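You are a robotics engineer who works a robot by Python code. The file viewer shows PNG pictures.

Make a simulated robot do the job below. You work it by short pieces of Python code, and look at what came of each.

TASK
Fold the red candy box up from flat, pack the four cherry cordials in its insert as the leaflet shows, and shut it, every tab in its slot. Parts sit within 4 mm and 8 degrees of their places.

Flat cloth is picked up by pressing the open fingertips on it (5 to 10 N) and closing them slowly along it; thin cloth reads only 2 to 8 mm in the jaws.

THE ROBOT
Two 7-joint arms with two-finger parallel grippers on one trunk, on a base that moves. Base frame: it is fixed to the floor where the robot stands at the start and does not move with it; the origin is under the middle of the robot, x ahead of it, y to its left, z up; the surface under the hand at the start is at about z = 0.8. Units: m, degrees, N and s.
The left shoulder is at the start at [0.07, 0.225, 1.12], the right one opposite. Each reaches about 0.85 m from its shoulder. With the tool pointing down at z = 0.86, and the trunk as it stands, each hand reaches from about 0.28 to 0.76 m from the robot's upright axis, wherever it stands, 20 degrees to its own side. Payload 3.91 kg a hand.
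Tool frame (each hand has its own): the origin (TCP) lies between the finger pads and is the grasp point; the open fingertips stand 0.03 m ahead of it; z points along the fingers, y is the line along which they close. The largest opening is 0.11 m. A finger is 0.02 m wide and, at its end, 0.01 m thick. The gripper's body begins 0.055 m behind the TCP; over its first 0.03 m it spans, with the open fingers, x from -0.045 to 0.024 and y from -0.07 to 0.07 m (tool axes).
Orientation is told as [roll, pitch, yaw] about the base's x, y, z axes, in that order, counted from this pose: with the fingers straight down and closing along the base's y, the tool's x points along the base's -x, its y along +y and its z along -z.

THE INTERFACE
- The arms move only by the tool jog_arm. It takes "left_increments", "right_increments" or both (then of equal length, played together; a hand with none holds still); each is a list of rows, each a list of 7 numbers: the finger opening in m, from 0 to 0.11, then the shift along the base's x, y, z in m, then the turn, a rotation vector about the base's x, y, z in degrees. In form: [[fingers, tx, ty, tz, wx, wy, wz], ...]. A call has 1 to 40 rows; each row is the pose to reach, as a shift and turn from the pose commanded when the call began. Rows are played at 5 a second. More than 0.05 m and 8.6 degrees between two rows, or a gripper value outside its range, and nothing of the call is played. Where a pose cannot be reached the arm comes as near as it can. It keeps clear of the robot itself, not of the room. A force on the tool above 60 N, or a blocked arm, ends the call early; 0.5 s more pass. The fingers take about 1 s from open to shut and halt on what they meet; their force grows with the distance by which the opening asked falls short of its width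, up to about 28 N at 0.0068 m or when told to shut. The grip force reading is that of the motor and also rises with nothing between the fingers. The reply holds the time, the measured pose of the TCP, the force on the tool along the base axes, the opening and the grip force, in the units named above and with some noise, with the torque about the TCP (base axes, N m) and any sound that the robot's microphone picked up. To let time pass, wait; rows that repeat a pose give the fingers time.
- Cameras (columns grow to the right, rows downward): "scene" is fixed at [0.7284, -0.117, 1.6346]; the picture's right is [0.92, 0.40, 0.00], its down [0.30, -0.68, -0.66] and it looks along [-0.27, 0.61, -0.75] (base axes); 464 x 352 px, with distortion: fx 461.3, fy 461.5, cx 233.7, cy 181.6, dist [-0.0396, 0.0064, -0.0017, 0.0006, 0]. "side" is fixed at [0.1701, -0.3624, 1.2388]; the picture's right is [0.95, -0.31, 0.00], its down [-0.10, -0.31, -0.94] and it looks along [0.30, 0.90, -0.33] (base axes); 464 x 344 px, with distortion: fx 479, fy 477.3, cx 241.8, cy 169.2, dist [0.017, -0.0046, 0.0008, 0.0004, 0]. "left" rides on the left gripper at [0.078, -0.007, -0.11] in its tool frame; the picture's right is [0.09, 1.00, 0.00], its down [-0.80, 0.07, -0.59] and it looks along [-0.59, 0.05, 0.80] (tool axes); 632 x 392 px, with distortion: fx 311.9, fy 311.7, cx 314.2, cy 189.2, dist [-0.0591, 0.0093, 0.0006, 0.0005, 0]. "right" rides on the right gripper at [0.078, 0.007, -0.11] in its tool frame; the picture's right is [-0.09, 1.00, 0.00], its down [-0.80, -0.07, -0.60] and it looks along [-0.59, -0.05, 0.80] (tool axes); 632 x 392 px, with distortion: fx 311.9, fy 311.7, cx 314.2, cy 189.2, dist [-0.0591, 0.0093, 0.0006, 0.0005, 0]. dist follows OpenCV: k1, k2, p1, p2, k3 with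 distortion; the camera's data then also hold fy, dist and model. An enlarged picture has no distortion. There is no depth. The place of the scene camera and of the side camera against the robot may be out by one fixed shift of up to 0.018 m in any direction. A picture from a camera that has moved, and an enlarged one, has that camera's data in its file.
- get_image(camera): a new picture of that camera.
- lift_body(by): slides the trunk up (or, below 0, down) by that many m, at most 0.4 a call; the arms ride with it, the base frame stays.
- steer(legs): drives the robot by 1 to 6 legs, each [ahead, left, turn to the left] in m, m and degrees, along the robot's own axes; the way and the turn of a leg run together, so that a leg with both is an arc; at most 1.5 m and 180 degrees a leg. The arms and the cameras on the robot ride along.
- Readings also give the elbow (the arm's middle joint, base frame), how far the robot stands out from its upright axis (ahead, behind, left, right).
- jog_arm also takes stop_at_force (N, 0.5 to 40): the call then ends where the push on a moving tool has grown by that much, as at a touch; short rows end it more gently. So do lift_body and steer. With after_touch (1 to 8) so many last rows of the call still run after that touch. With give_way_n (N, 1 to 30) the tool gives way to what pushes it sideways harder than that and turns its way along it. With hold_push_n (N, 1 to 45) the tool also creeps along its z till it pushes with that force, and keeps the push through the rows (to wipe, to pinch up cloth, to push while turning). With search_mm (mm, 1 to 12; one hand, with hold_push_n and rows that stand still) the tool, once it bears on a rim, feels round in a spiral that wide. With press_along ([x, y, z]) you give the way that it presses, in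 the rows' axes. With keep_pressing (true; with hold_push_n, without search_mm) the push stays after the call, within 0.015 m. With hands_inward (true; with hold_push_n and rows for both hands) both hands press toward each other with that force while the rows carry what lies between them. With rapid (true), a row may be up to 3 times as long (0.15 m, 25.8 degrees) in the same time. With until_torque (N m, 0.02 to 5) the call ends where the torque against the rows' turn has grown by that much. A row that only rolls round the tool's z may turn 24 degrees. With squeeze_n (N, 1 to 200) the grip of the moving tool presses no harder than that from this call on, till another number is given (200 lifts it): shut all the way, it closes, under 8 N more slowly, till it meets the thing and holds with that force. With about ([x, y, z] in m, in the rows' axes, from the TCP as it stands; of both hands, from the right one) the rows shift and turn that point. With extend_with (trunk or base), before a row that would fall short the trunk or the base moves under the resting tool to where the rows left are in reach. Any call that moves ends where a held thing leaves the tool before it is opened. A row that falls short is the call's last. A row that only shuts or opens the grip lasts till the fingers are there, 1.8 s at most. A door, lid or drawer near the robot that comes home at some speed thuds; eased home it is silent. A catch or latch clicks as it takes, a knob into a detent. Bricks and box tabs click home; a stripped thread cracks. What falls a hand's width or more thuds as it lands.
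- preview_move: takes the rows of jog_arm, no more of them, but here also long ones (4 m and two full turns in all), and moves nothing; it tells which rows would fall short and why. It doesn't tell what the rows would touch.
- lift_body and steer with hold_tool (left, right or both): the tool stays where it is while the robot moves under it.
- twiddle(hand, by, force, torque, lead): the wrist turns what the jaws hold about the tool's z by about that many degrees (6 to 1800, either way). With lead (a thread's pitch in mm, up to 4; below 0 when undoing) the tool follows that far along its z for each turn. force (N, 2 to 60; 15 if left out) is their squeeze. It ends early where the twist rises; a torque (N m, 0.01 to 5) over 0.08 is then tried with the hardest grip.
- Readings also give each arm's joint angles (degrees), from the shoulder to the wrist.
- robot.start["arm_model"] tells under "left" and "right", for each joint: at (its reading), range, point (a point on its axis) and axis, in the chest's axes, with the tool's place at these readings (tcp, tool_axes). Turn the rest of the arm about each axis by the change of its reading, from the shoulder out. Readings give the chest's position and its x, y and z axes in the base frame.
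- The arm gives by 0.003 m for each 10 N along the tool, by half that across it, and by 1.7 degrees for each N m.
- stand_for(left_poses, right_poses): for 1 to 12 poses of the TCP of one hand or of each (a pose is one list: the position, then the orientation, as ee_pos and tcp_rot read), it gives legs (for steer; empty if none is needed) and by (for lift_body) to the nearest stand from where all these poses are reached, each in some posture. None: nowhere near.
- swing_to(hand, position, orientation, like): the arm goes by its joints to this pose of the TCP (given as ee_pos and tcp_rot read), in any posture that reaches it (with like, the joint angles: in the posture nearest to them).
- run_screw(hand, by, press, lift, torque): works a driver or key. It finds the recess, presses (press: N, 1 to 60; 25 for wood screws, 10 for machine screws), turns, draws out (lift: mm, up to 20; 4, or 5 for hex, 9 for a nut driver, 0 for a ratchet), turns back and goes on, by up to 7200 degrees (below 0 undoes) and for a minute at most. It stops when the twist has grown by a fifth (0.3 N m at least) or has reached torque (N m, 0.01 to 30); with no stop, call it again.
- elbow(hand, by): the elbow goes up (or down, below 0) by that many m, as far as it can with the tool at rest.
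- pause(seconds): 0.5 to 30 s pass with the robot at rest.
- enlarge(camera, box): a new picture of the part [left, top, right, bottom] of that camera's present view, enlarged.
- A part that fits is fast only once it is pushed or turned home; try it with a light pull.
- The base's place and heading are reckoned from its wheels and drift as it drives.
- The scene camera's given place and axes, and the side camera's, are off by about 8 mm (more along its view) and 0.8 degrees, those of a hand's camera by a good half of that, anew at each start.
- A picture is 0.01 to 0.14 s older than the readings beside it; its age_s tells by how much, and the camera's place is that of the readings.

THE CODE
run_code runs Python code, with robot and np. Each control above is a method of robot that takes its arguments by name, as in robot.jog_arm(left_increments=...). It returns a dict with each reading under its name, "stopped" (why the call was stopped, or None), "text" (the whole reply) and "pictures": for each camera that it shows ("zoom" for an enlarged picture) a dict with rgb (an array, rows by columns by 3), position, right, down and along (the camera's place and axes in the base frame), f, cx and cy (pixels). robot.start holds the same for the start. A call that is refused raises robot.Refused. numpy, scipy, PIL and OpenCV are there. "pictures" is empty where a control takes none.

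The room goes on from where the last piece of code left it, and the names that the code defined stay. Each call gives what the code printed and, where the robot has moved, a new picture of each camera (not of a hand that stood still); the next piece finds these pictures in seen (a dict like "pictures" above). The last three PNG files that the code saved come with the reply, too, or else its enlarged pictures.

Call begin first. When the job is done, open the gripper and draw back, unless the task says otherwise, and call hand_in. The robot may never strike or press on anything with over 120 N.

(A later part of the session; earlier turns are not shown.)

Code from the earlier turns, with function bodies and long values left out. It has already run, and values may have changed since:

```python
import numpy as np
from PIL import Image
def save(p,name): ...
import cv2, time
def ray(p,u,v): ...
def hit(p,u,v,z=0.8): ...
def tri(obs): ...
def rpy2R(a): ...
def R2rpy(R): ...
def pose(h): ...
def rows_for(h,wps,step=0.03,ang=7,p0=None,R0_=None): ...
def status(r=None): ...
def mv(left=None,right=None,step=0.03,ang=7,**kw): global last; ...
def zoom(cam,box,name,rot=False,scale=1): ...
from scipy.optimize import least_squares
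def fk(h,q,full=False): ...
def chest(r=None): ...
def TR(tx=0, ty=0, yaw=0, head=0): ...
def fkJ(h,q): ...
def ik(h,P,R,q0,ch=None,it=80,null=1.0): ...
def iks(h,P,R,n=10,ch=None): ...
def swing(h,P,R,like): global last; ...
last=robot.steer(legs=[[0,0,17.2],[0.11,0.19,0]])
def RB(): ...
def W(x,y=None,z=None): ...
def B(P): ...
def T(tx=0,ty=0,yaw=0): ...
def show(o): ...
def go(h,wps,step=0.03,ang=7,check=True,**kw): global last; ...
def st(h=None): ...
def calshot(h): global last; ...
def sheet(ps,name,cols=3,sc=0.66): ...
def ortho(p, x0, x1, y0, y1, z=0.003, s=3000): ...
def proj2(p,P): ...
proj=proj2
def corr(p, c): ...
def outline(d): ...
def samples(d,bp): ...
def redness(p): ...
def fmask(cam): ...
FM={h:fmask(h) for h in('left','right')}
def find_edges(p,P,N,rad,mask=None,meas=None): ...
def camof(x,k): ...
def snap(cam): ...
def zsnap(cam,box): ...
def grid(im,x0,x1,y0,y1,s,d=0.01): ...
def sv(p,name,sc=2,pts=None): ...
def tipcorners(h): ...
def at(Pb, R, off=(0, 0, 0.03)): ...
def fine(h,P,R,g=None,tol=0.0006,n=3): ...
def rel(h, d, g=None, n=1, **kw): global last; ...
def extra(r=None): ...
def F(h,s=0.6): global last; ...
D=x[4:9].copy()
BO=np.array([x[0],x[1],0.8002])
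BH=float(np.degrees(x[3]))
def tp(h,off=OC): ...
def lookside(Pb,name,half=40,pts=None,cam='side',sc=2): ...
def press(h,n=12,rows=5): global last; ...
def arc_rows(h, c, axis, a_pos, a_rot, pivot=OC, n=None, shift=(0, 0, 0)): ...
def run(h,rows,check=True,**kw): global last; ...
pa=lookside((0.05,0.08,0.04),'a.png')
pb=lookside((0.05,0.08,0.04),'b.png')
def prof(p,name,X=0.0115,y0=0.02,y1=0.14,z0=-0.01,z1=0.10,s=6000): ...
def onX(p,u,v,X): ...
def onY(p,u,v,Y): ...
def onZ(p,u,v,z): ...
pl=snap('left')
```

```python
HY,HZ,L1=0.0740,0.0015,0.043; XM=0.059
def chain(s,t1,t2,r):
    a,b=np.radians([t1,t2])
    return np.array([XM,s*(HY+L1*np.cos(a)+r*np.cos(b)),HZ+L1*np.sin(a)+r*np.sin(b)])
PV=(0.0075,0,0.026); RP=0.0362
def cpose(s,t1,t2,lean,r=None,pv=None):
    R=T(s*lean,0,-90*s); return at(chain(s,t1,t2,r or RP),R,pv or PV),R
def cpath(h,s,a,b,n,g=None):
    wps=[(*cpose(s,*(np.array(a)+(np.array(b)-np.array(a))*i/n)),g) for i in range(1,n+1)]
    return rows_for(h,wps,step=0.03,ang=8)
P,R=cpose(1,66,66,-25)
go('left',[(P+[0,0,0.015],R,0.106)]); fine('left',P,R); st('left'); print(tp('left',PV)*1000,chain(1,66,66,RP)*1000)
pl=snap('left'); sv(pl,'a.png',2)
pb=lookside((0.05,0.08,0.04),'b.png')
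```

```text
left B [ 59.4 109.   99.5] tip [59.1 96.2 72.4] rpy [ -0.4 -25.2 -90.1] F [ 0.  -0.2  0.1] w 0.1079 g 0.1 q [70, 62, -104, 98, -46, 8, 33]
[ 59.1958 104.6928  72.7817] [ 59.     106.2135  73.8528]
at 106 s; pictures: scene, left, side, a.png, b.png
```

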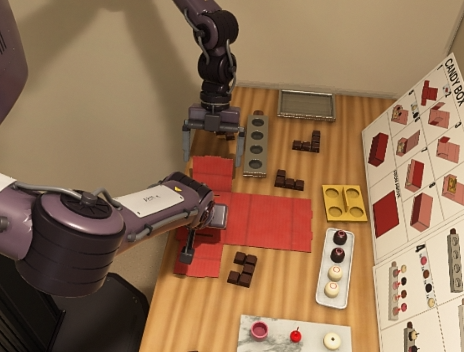

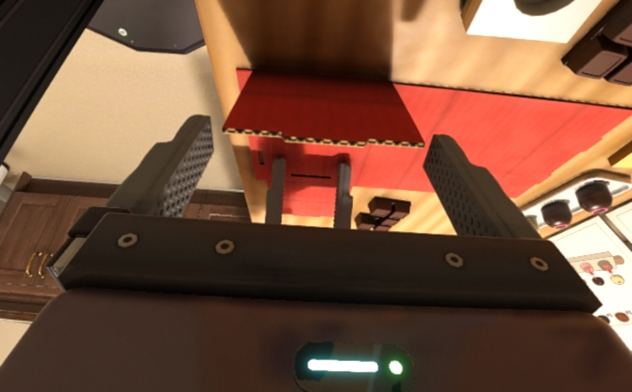

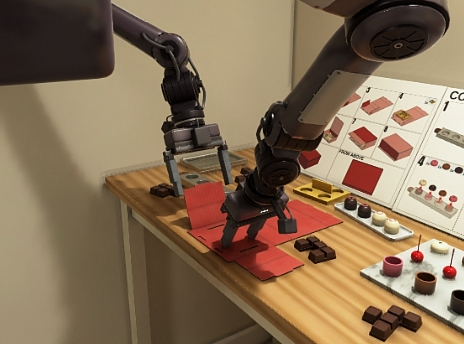

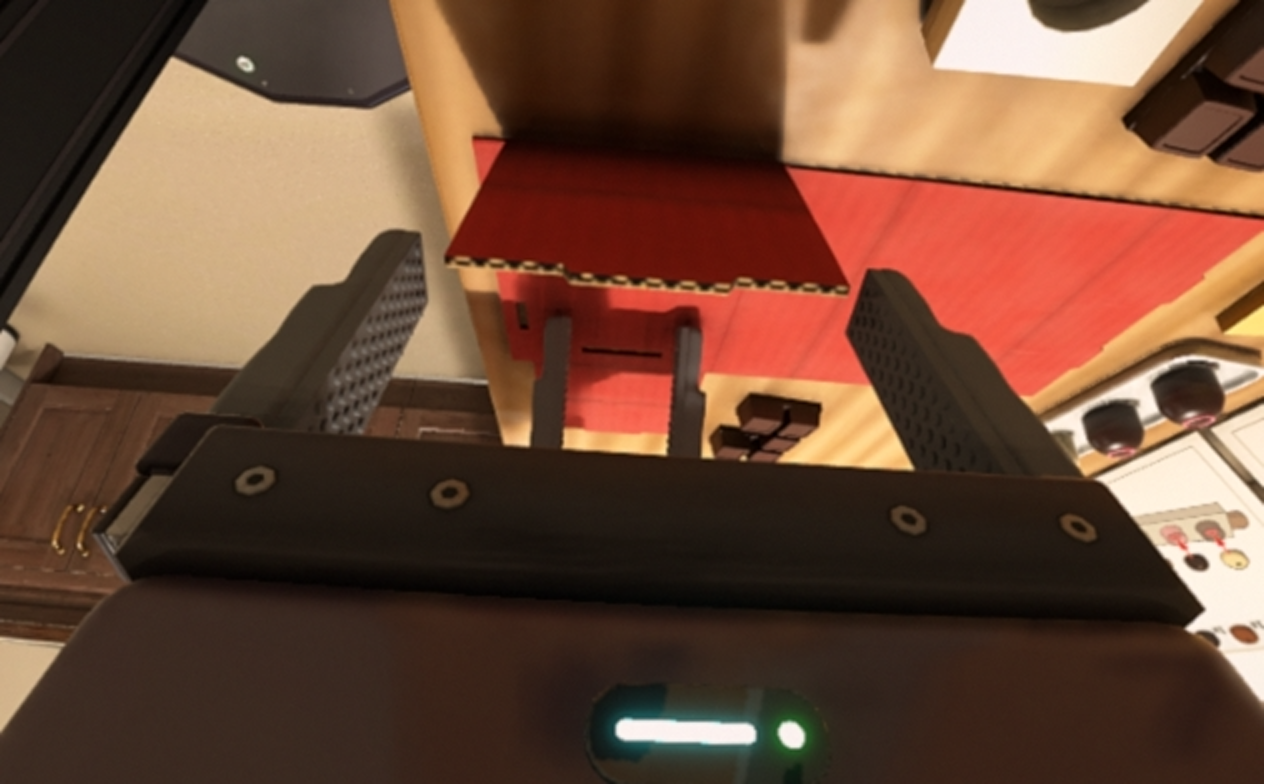

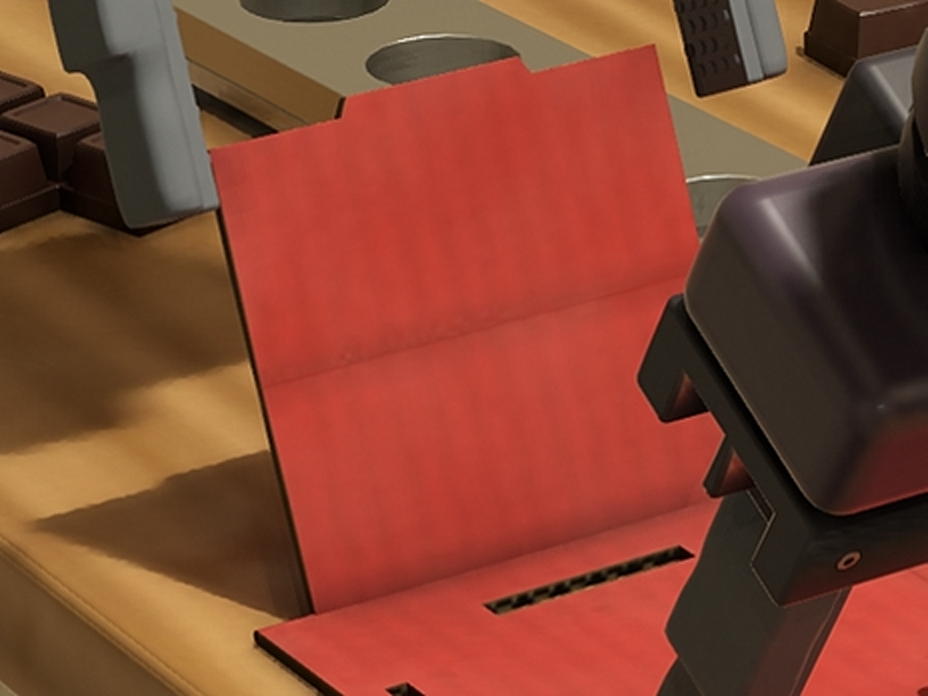

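```python
def pair(p,a,b,wd,axis=(1,0,0)):
    # two picture points that lie wd apart along a box axis
    o,d1=ray(p,*a);_,d2=ray(p,*b); e=RB()@np.array(axis,float)*wd
    t=np.linalg.lstsq(np.c_[-d1,d2],e,rcond=None)[0]
    return B(o+d1*t[0])*1000,B(o+d2*t[1])*1000
print(pair(pl,(446/2-.25,262/2-.25),(849/2-.25,291/2-.25),0.0945), chain(1,66,66,0.043)*1000)
rel('left',(0,0.001,0.0005)); print(tp('left',PV)*1000)
rel('left',(0,0,0),g=0.085,n=4,squeeze_n=12); st(); print(tp('left',PV)*1000)
run('left',cpath('left',1,(66,66,-25),(72,94,3),8)); st('left'); print(F('left',1.0),np.array(last['left_torque'])@RB())
run('left',cpath('left',1,(72,94,3),(75,125,3),8)); st(); print(F('left',1.0),np.array(last['left_torque'])@RB())
pb=lookside((0.05,0.08,0.04),'b.png')
```

```text
(array([ 11.5192, 106.3839,  78.4376]), array([106.0101, 106.9538,  77.7061])) [ 59.     108.9794  80.0649]
[ 57.7897 105.8084  73.374 ]
left B [ 58.2 110.5 100. ] tip [58.  97.6 72.9] rpy [ -0.4 -25.4 -90. ] F [ 1.  -1.3  0.4] w 0.093 g 10.2 q [70, 63, -104, 98, -46, 8, 32]
right B [ 59.3 -35.6  33.9] tip [ 59.3 -20.3   8.1] rpy [  0.  -30.5  89.9] F [-0.6 -0.6 12.4] w 0.0494 g 0.1 q [71, 10, -122, 78, -24, 1, 66]
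[ 57.9929 106.1176  73.2968]
left B [ 59.8  75.7 105.6] tip [59.8 77.2 75.6] rpy [  0.    2.8 -89.6] F [1.4 0.5 2.1] w 0.093 g 9.6 q [77, 44, -107, 101, -68, -15, 56]
[2.2588 1.9256 2.2   ] [-0.0441  0.2329  0.05  ]
left B [ 59.2  53.7 101.3] tip [59.5 55.6 71.4] rpy [  0.5   3.6 -90.3] F [-0.9 -0.1 14. ] w 0.093 g 9.9 q [76, 39, -107, 99, -69, -17, 59]
right B [ 59.3 -35.5  33.8] tip [ 59.4 -20.1   8. ] rpy [ -0.1 -30.7  89.9] F [ 0.4  0.2 12.2] w 0.0494 g 0.2 q [71, 10, -122, 78, -24, 1, 66]
[-1.5266 -0.8941 13.7   ] [0.1448 0.0291 0.01  ]
at 115 s; pictures: scene, left, side, b.png
```

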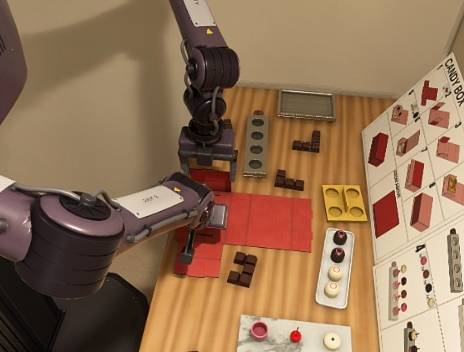

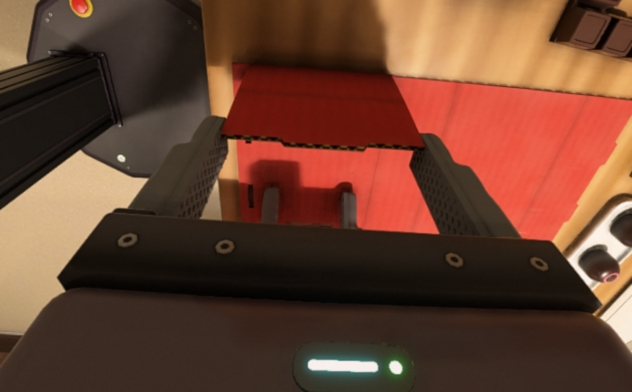

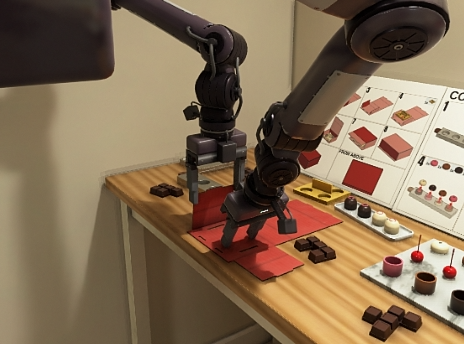

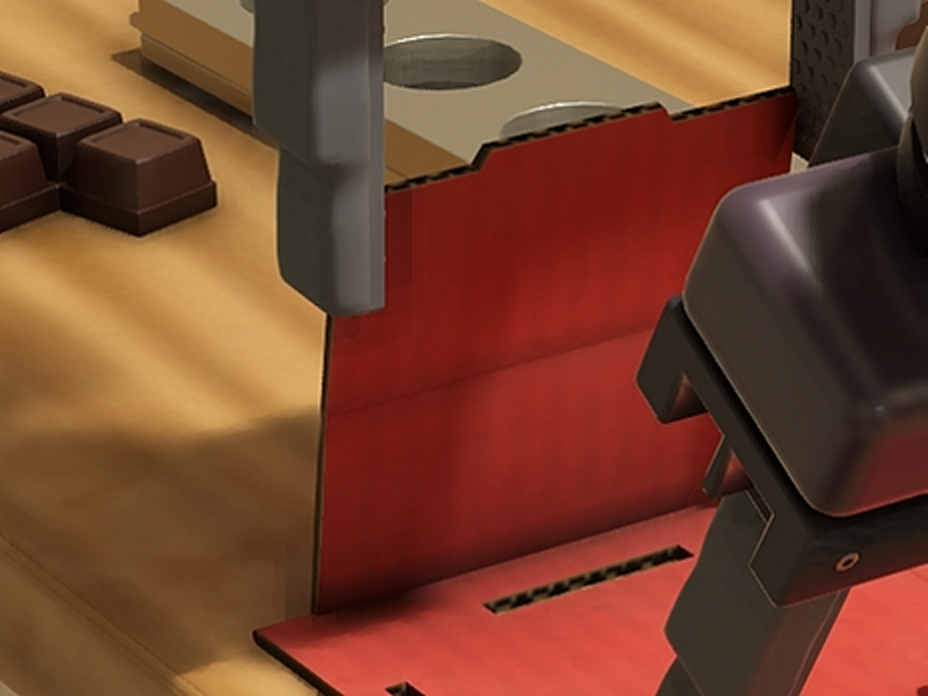

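```python
rel('left',(0,0,0.005),n=3); print(F('left'))
rel('left',(0,0,0),g=0.108,n=3)
P,R=cpose(1,66,66,-25); go('left',[(P,R)]); st()
pl=snap('left'); sv(pl,'a.png',2)
pb=lookside((0.05,0.08,0.04),'b.png')
```

```text
[ 2.4998 -0.0294  1.    ]
left B [ 58.6 109.8  98.8] tip [58.6 97.2 71.6] rpy [ -0.  -25.  -89.9] F [-0.2 -0.1  1.2] w 0.1084 g 0.1 q [72, 63, -106, 99, -46, 8, 33]
right B [ 59.3 -35.4  33.9] tip [ 59.4 -20.1   8.1] rpy [  0.  -30.6  89.9] F [-0.2 -1.  13.8] w 0.0494 g 0.1 q [72, 11, -122, 79, -24, 0, 66]
at 120 s; pictures: scene, left, side, a.png, b.png
```

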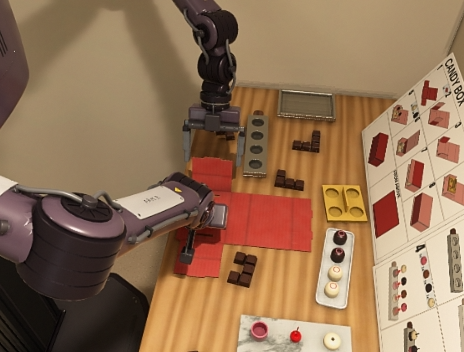

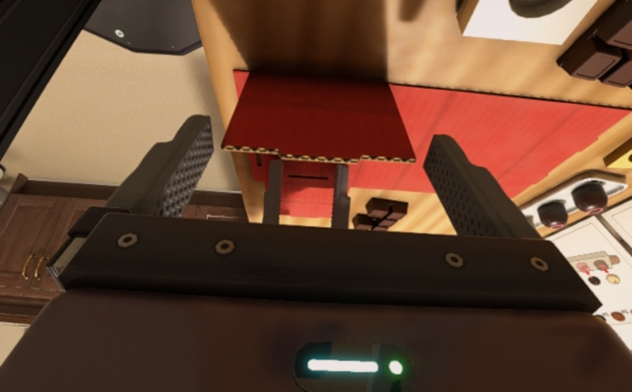

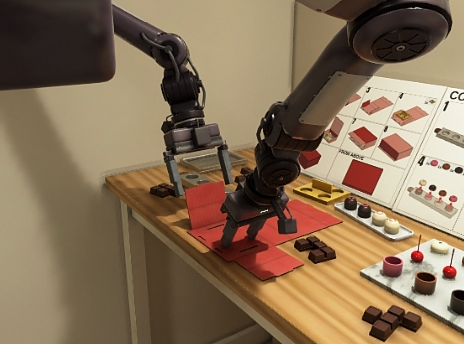

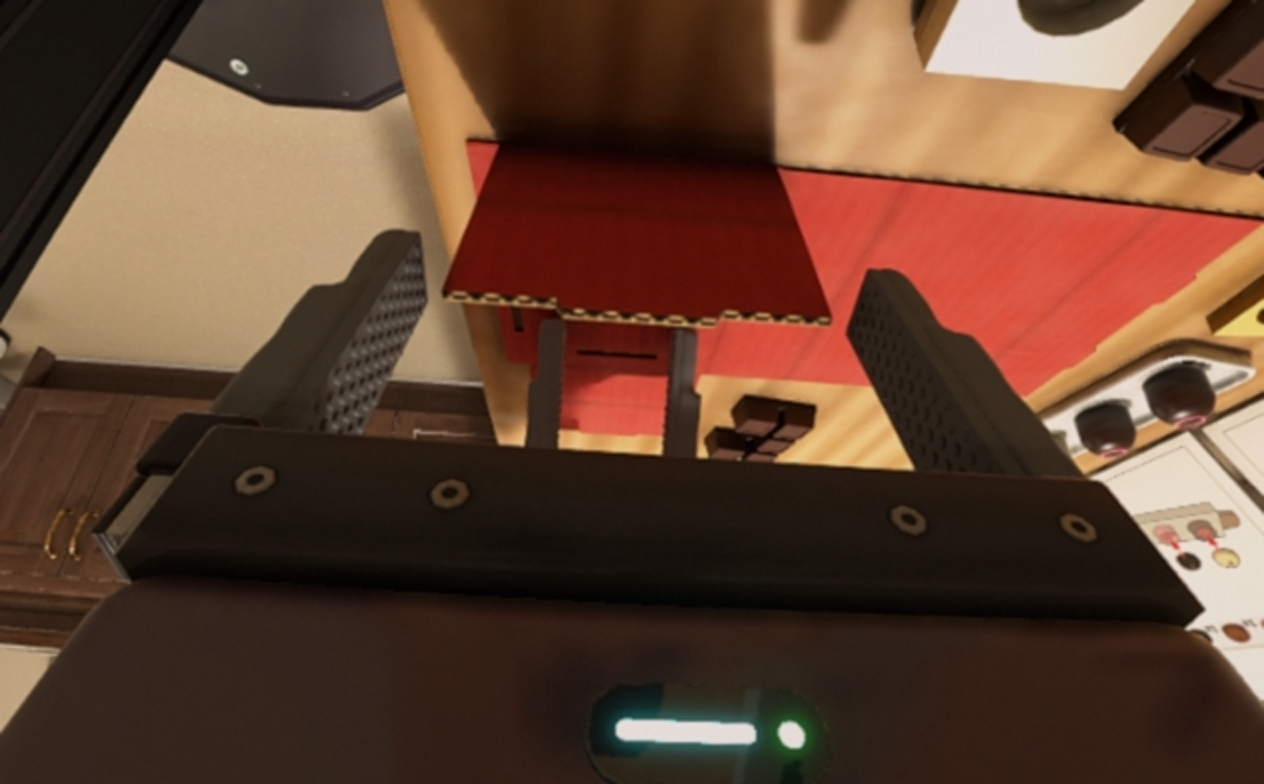

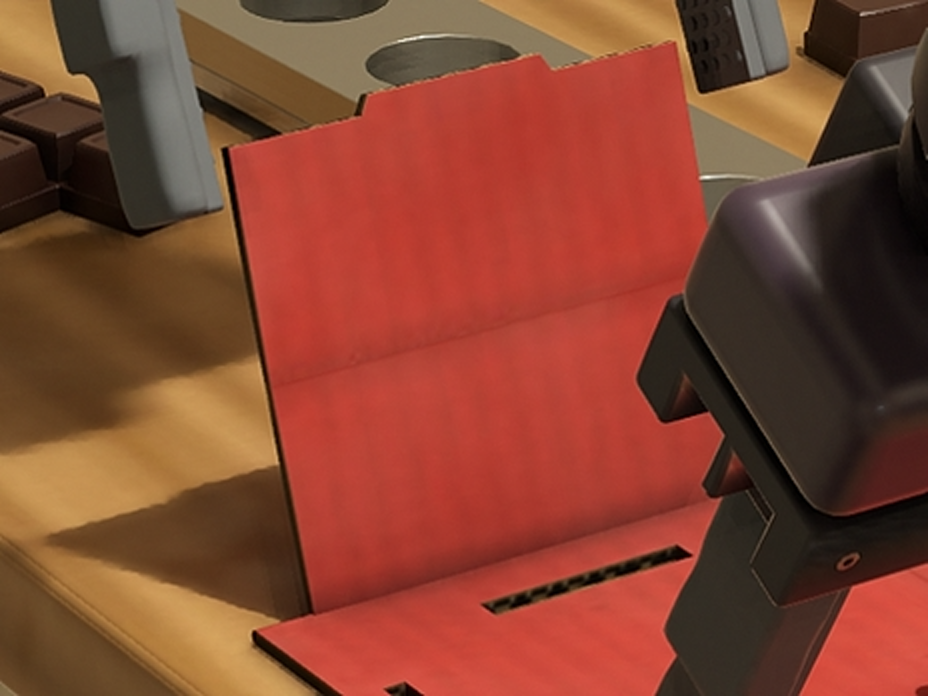

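```python
a,b=pair(pl,(444/2-.25,294/2-.25),(831/2-.25,320/2-.25),0.0945); print(a,b,np.degrees(np.arctan2((a+b)[2]/2-1.5,(a+b)[1]/2-74)))
PD=(0,0,0.013); RD=0.027
def cpath(h,s,a,b,n,g=None,r=None,pv=None):
    wps=[(*cpose(s,*(np.array(a)+(np.array(b)-np.array(a))*i/n),r=r,pv=pv),g) for i in range(1,n+1)]
    return rows_for(h,wps,step=0.03,ang=8)
P,R=cpose(1,71,71,-35,RD,PD)
go('left',[(P,R)],step=0.01); fine('left',P,R); st('left'); print(tp('left',PD)*1000,chain(1,71,71,RD)*1000)
rel('left',(0,0,0),g=0.08,n=4,squeeze_n=200); st()
run('left',cpath('left',1,(71,71,-35),(64,91,-15),8,r=RD,pv=PD)); st('left'); print(F('left',1.0),np.array(last['left_torque'])@RB())
pb=lookside((0.05,0.08,0.04),'b.png')
```

```text
[12.1738 98.9497 82.84  ] [106.6648  99.4809  82.0871] 72.70130928237401
left B [ 57.4 103.8  78.1] tip [57.4 86.7 53.5] rpy [  0.1 -34.8 -90. ] F [-0.4  0.7  0.4] w 0.1084 g 0.1 q [66, 63, -105, 94, -38, 18, 29]
[57.421  96.4118 67.4251] [59.     96.7898 67.6863]
left B [ 59.3 103.2  77.7] tip [59.3 86.1 53.1] rpy [ -0.1 -34.9 -89.8] F [0.5 0.9 0.9] w 0.0929 g 28.1 q [66, 62, -105, 93, -38, 18, 29]
right B [ 59.3 -35.4  33.8] tip [ 59.4 -20.1   8. ] rpy [ -0.  -30.7  89.9] F [-0.3 -0.4 13.3] w 0.0494 g 0.1 q [72, 11, -122, 78, -24, 0, 66]
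left B [59.4 95.6 79.6] tip [59.4 87.5 50.7] rpy [ -0.1 -15.6 -89.8] F [ 0.6 -4.8 -4.1] w 0.0929 g 27.8 q [71, 56, -106, 98, -50, -3, 39]
[ 1.1974 -4.6504 -4.2   ] [-0.3061  0.0932  0.2   ]
at 128 s; pictures: scene, left, side, b.png
```

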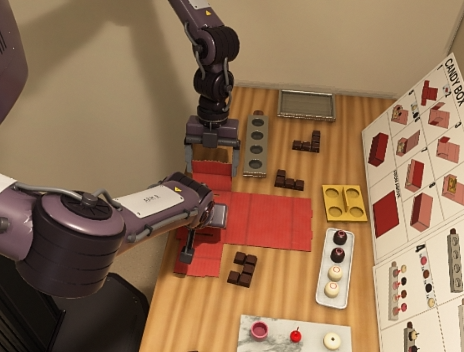

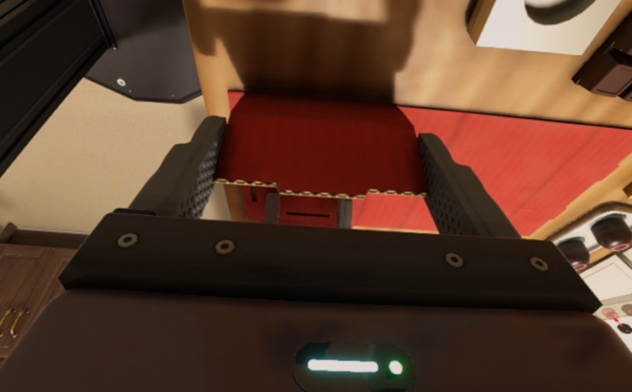

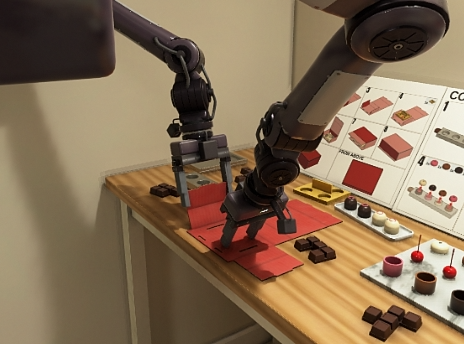

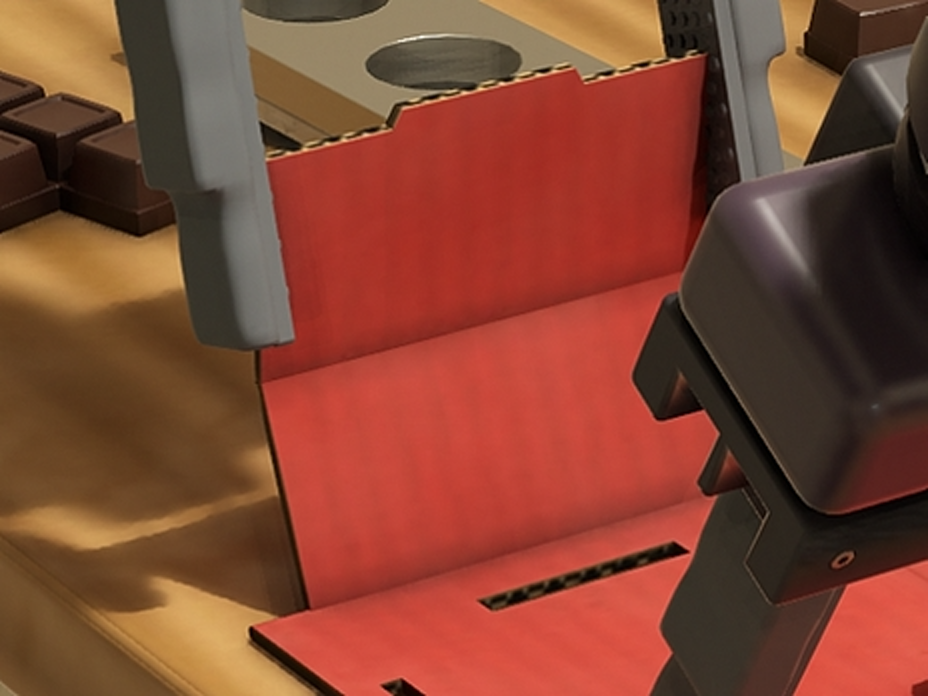

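```python
def cmove(h,s,a,b,n,r=None,pv=None,shift=(0,0,0),**kw):
    # purely relative: from the model pose a to the model pose b
    P0,R0_=cpose(s,*a,r=r,pv=pv)
    wps=[]
    for i in range(1,n+1):
        P,R=cpose(s,*(np.array(a)+(np.array(b)-np.array(a))*i/n),r=r,pv=pv); wps.append((P+RB()@np.array(shift,float)*i/n,R))
    return run(h,rows_for(h,wps,step=0.03,ang=8,p0=P0,R0_=R0_),**kw)
def ft(h,s=1.0):
    f=F(h,s); print(h,'F',f.round(1),'T',(np.array(last[h+'_torque'])@RB()).round(2))
cmove('left',1,(64,91,-15),(60,104,-2),6,RD,PD,shift=(0,-0.0005,-0.0015)); st('left'); ft('left')
cmove('left',1,(60,104,-2),(56,118,12),6,RD,PD); st(); ft('left')
pb=lookside((0.05,0.08,0.04),'b.png')
```

```text
left B [57.8 87.1 79.2] tip [57.8 85.8 49.2] rpy [ -0.1  -2.4 -89.8] F [ 0.6 -2.5  0.3] w 0.0929 g 28.0 q [73, 47, -107, 98, -60, -14, 48]
left F [ 1.2 -3.2  0.5] T [-0.22  0.29  0.16]
left B [58.5 81.8 74.2] tip [58.4 87.8 44.8] rpy [ -0.2  11.5 -89.8] F [ 1.5 -3.8 -0.8] w 0.0929 g 28.2 q [75, 35, -110, 93, -72, -20, 60]
right B [ 58.3 -33.9  33.1] tip [ 58.4 -18.6   7.3] rpy [ -0.  -30.7  89.9] F [ 0.3  1.8 12.1] w 0.0494 g 0.0 q [71, 10, -122, 78, -23, 1, 66]
left F [ 0.6 -2.5 -0.4] T [-0.2  -0.    0.24]
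at 133 s; pictures: scene, left, side, b.png
```

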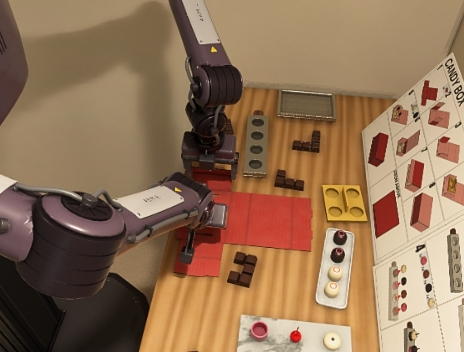

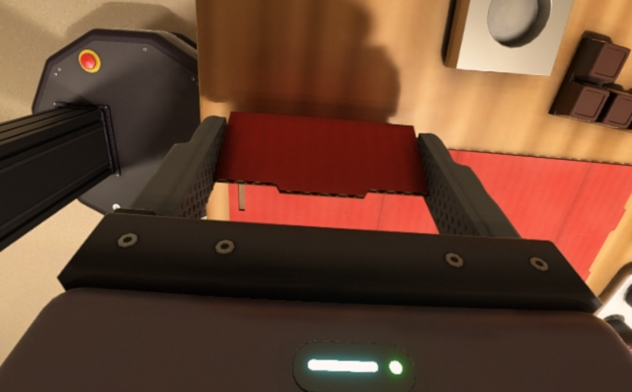

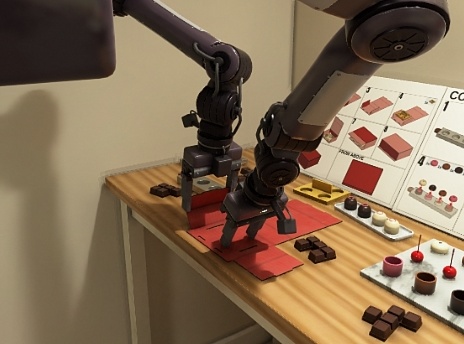

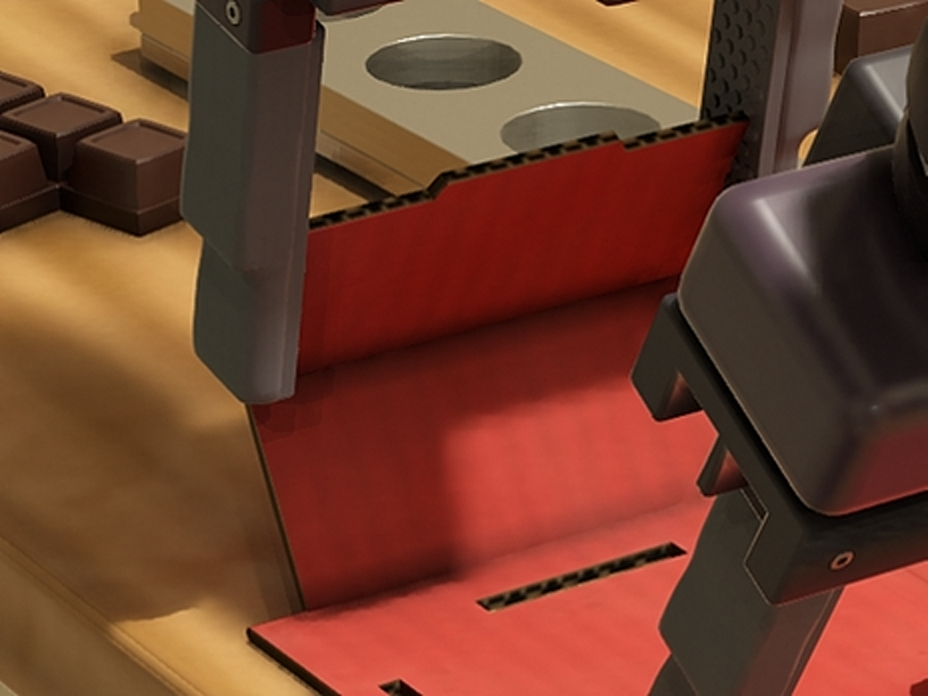

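```python
cmove('left',1,(56,118,12),(42,123,17),6,RD,PD); st('left'); ft('left')
rel('left',(0,0,0),g=0.108,n=3)
P,R=cpose(1,70,100,-10); go('left',[(P+[0,0,0.005],R)]); st()
pl=snap('left'); sv(pl,'a.png',2)
pb=lookside((0.05,0.08,0.04),'b.png')
```

```text
left B [57.  87.1 66.3] tip [56.9 95.9 37.6] rpy [ -0.2  17.  -89.8] F [-0.5 -1.   2.3] w 0.0929 g 27.8 q [76, 30, -114, 90, -74, -21, 64]
left F [ 0.7 -0.5  3.6] T [-0.    0.58  0.31]
left B [ 60.2  80.7 109.8] tip [60.1 75.5 80.3] rpy [ -0.1 -10.  -90. ] F [0.9 0.2 0.4] w 0.1079 g 0.0 q [76, 53, -106, 103, -58, -7, 47]
right B [ 58.3 -33.8  33.1] tip [ 58.3 -18.5   7.3] rpy [  0.1 -30.7  89.8] F [-0.1  3.  11.8] w 0.0494 g 0.1 q [71, 10, -122, 78, -24, 0, 66]
at 138 s; pictures: scene, left, side, a.png, b.png
```

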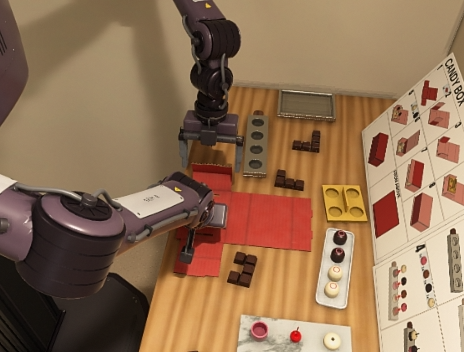

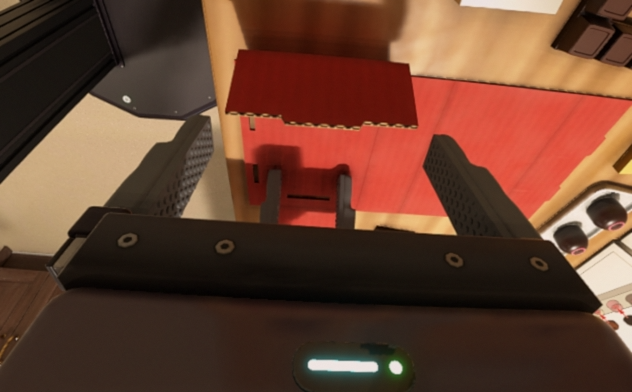

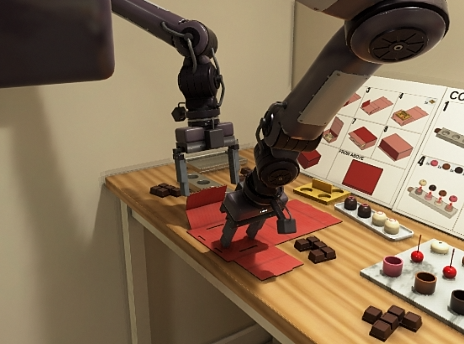

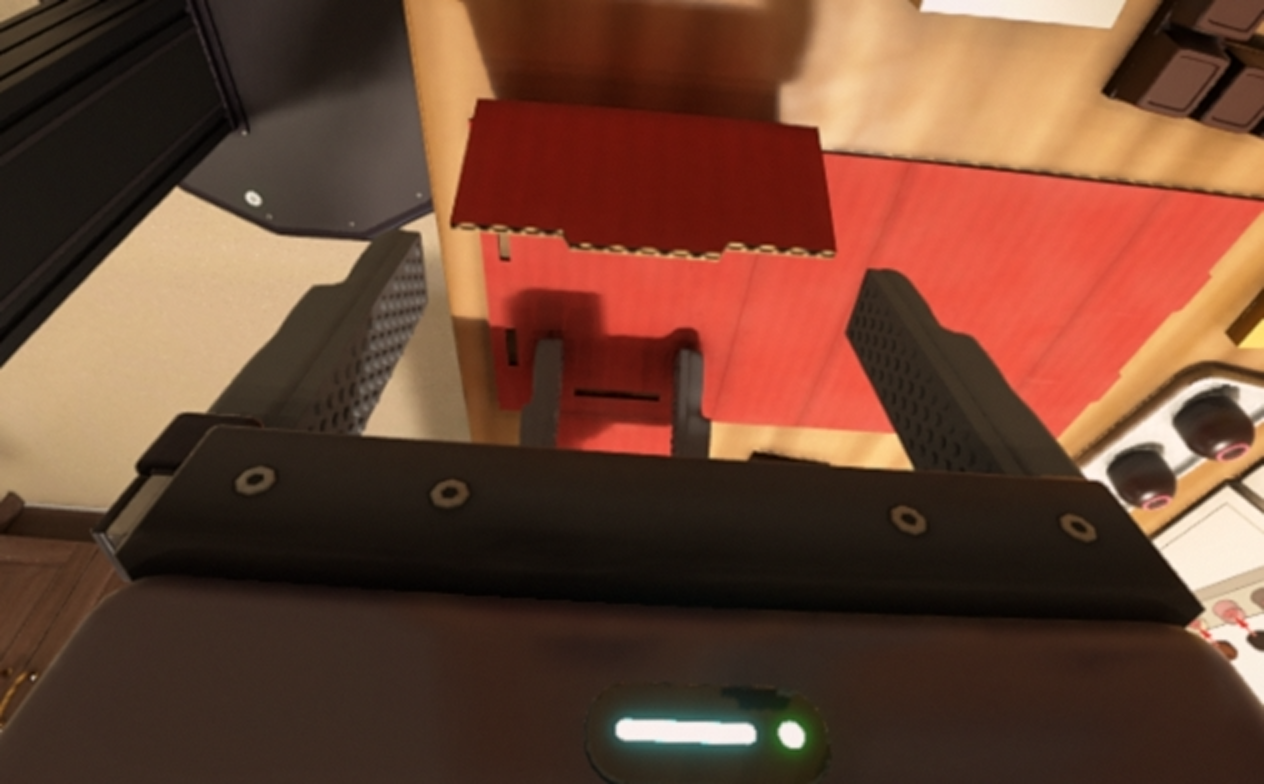

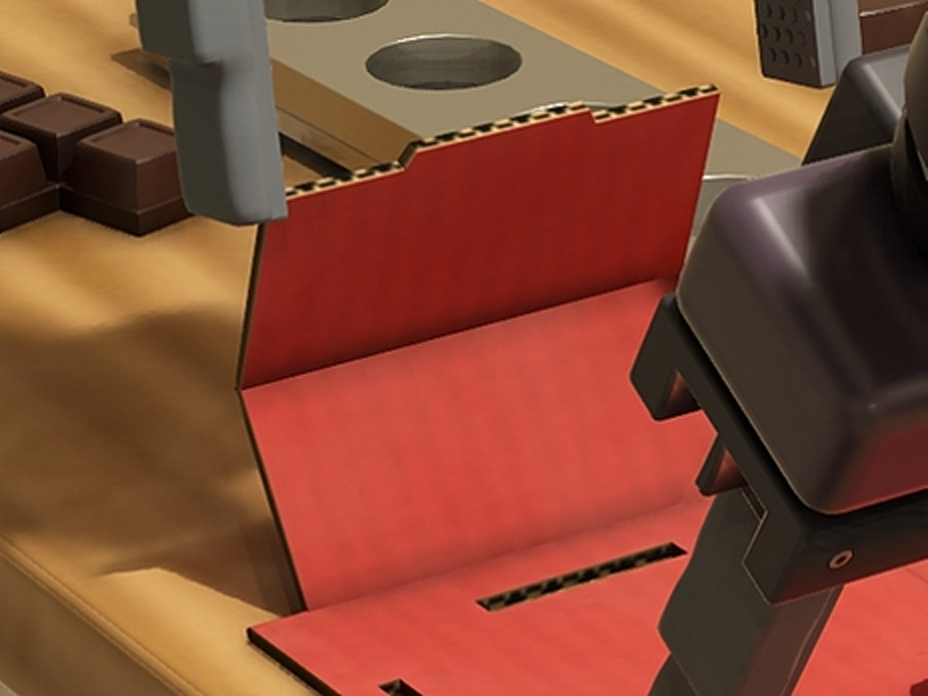

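```python
def edge_samples(E,sp=0.005):
    Ps=[];Ns=[]
    for a,b,n in E:
        k=max(2,int(np.linalg.norm(np.subtract(a,b))/sp)); t=np.linspace(0,1,k)[:,None]
        Ps.append(np.array(a)*(1-t)+np.array(b)*t); Ns.append(np.tile(n,(k,1)))
    return np.vstack(Ps),np.vstack(Ns).astype(float)
w_,xe_=D[0],D[4]
E_front=[((0,-w_+.004),(0,w_-.004),(-1,0))]
E_lid=[((.115,s*w_),(xe_-.004,s*w_),(0,s)) for s in(1,-1)]+[((xe_,s*.046),(xe_,s*(w_-.004)),(1,0)) for s in(1,-1)]+[((xe_,-.014),(xe_,.014),(1,0))]
def E_side(s): return [((D[1],s*(w_+.005)),(D[1],s*(D[3]-.004)),(-1,0)),((D[2],s*(w_+.005)),(D[2],s*(D[3]-.004)),(1,0)),((D[1]+.003,s*D[3]),(.034,s*D[3]),(0,s)),((.082,s*D[3]),(D[2]-.003,s*D[3]),(0,s))]
def locate(pics,E,rads=(6,3,2),apply=True):
    global BO,BH
    P2,N2=edge_samples(E); b=np.array([BO[0],BO[1],np.radians(BH)])
    def pts(b):
        c,s=np.cos(b[2]),np.sin(b[2]);R2=np.array([[c,-s],[s,c]])
        return np.c_[P2@R2.T+b[:2],np.full(len(P2),0.8031)],np.c_[N2@R2.T,np.zeros(len(P2))]
    for rad in rads:
        P,N=pts(b); OBs=[find_edges(p,P,N,rad,FM.get(p.get('cam')) if p.get('dist') is not None else None) for p in pics]
        def res(b):
            P,N=pts(b); return np.concatenate([((proj(p,P[o[:,0].astype(int)])-o[:,1:3])*o[:,3:5]).sum(1) for p,o in zip(pics,OBs)])
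        sol=least_squares(res,b,loss='cauchy',f_scale=rad/8,x_scale=1e-3); b=sol.x
    d=B([b[0],b[1],0.8])[:2]*1000
    print('locate: shift',d.round(1),'turn',round(np.degrees(b[2])-BH,2),'n',[len(o) for o in OBs],'med',np.median(np.abs(sol.fun)).round(2))
    if apply: BO=np.array([b[0],b[1],BO[2]]); BH=float(np.degrees(b[2]))
ps,pc=snap('side'),snap('scene')
for p in(ps,pc,pl): locate([p],E_front+E_lid+E_side(-1),apply=False)
locate([ps,pc,pl],E_front+E_lid+E_side(-1))
def hp(u,v,sc=2): return (u/sc-.5+.5/sc,v/sc-.5+.5/sc)
a,b=pair(pl,hp(451,227),hp(836,254),0.0945); c,d=pair(pl,hp(477,100),hp(818,128),0.0945); print(a,b,c,d)
tipm=(a+b)/2; cr=(c+d)/2
print(np.degrees(np.arctan2(cr[2]-1.5,cr[1]-74)),np.degrees(np.arctan2(*(tipm-cr)[[2,1]])),np.linalg.norm(tipm-cr),np.hypot(cr[2]-1.5,cr[1]-74))
```

```text
locate: shift [0.3 0.4] turn 0.97 n [109] med 0.18
locate: shift [0.3 2.8] turn 0.36 n [119] med 0.08
locate: shift [0.9 2.6] turn 0.54 n [81] med 0.15
locate: shift [0.7 2.9] turn 0.45 n [109, 119, 83] med 0.23
[11.7776 81.3215 77.6985] [106.2728  81.8799  77.3251] [11.445  95.2383 36.482 ] [105.9436  95.5767  36.3382]
58.48260642025622 108.56815415793135 43.35999359987092 40.95113180915478
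at 138 s; pictures: none, as the robot has not moved
```

```python
P,R=cpose(1,59,109,-12); P=P+RB()@[0,-0.0005,-0.0012]
go('left',[(P,R)],step=0.008); fine('left',P,R); print(tp('left',PV)*1000,chain(1,59,109,RP)*1000)
rel('left',(0,0,0),g=0.08,n=4,squeeze_n=14); st('left')
cmove('left',1,(59,109,-12),(66,145,2),8); st('left'); ft('left')
pb=lookside((0.05,0.07,0.04),'a.png')
cmove('left',1,(66,145,2),(70,185,2),8); st(); ft('left')
pb=lookside((0.05,0.07,0.04),'b.png')
```

```text
[58.3788 83.1535 72.5069] [59.     84.3611 72.586 ]
left B [59.3 81.6 99.4] tip [58.9 75.4 70.1] rpy [ -0.7 -12.  -90. ] F [ 0.4 -0.2 -0.3] w 0.0928 g 12.4 q [75, 54, -106, 101, -55, -6, 44]
left B [59.8 51.2 88.7] tip [59.6 52.3 58.7] rpy [ -0.5   2.1 -89.8] F [-2.9  0.3  3.8] w 0.0929 g 11.8 q [76, 39, -108, 97, -66, -15, 58]
left F [-3.4  0.3  4.2] T [ 0.11 -0.11  0.05]
left B [58.1 42.4 67.2] tip [57.9 43.5 37.2] rpy [ -0.3   2.2 -89.8] F [-5.5 -0.9  4. ] w 0.0929 g 12.3 q [73, 36, -109, 93, -64, -16, 57]
right B [ 57.6 -37.3  33.1] tip [ 57.8 -21.9   7.4] rpy [  0.  -30.9  89.1] F [-0.1  2.1 10.8] w 0.0494 g 0.1 q [71, 10, -122, 77, -23, 1, 66]
left F [-5.4 -0.6  3.5] T [ 0.1  -0.31  0.05]
at 148 s; pictures: scene, left, side, a.png, b.png
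```

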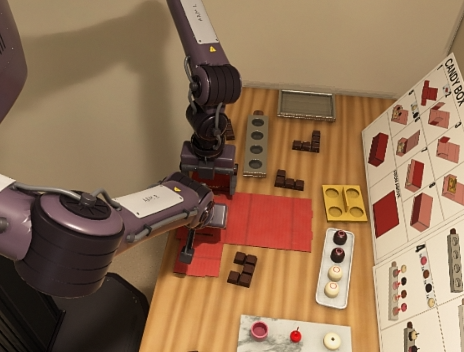

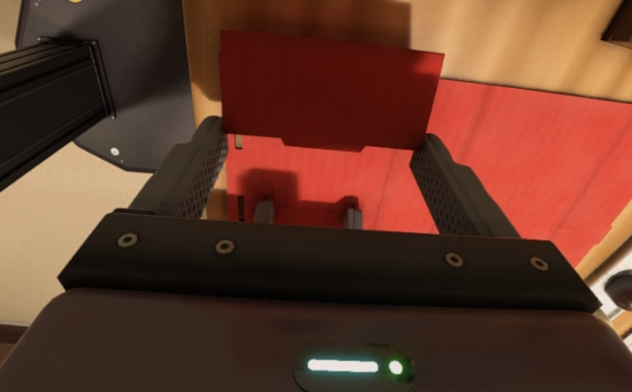

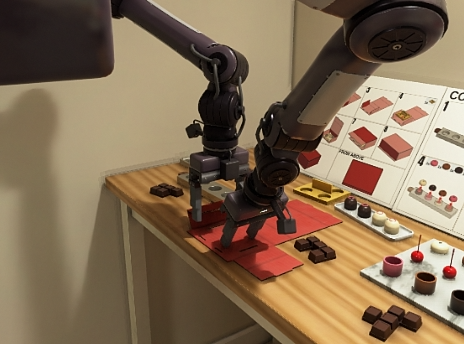

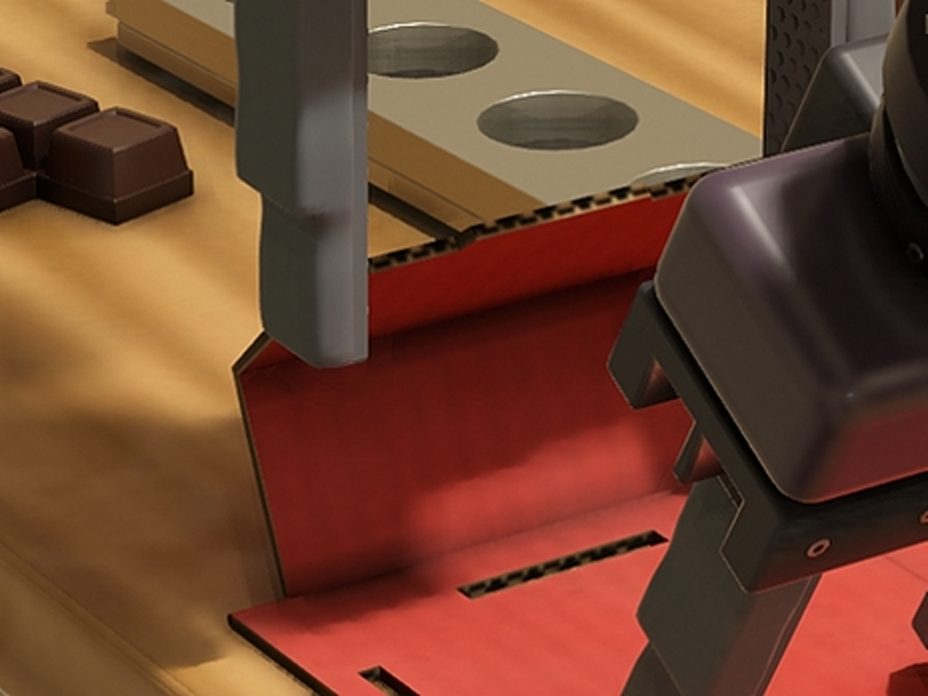

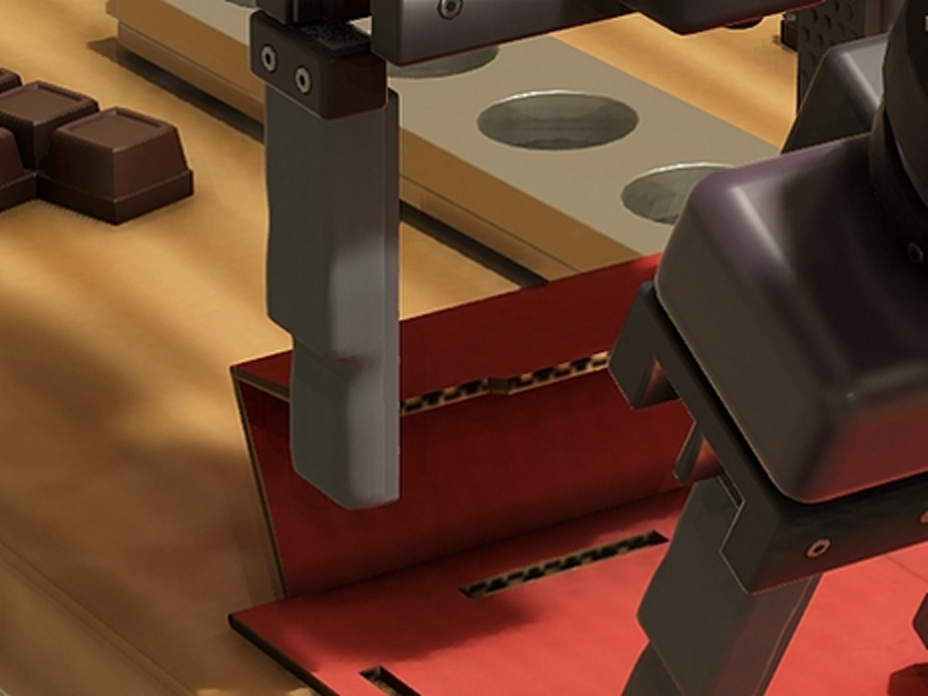

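```python
rel('left',(-0.001,0,0)); ft('left')
pl=zsnap('left',[205,10,465,171]); sv(pl,'a.png',1.5)
cmove('left',1,(70,185,2),(71,215,2),8); st(); ft('left')
pl2=zsnap('left',[205,10,465,171]); sv(pl2,'b.png',1.5)
pb=lookside((0.05,0.07,0.03),'c.png',half=32)
```

```text
left F [-1.9 -0.3  2.5] T [0.08 0.36 0.08]
left B [59.7 49.6 49.7] tip [59.6 50.7 19.7] rpy [ -0.2   2.1 -89.7] F [-3.9 -1.5  2.9] w 0.0929 g 12.5 q [71, 36, -110, 91, -61, -17, 55]
right B [ 57.7 -37.4  33.1] tip [ 57.9 -21.9   7.4] rpy [  0.  -30.9  89.1] F [ 0.9  2.1 10.4] w 0.0494 g 0.1 q [71, 10, -122, 77, -23, 1, 66]
left F [-1.6 -1.4  3.2] T [ 0.09  0.14 -0.04]
at 153 s; pictures: scene, left, side, a.png, b.png, c.png
```

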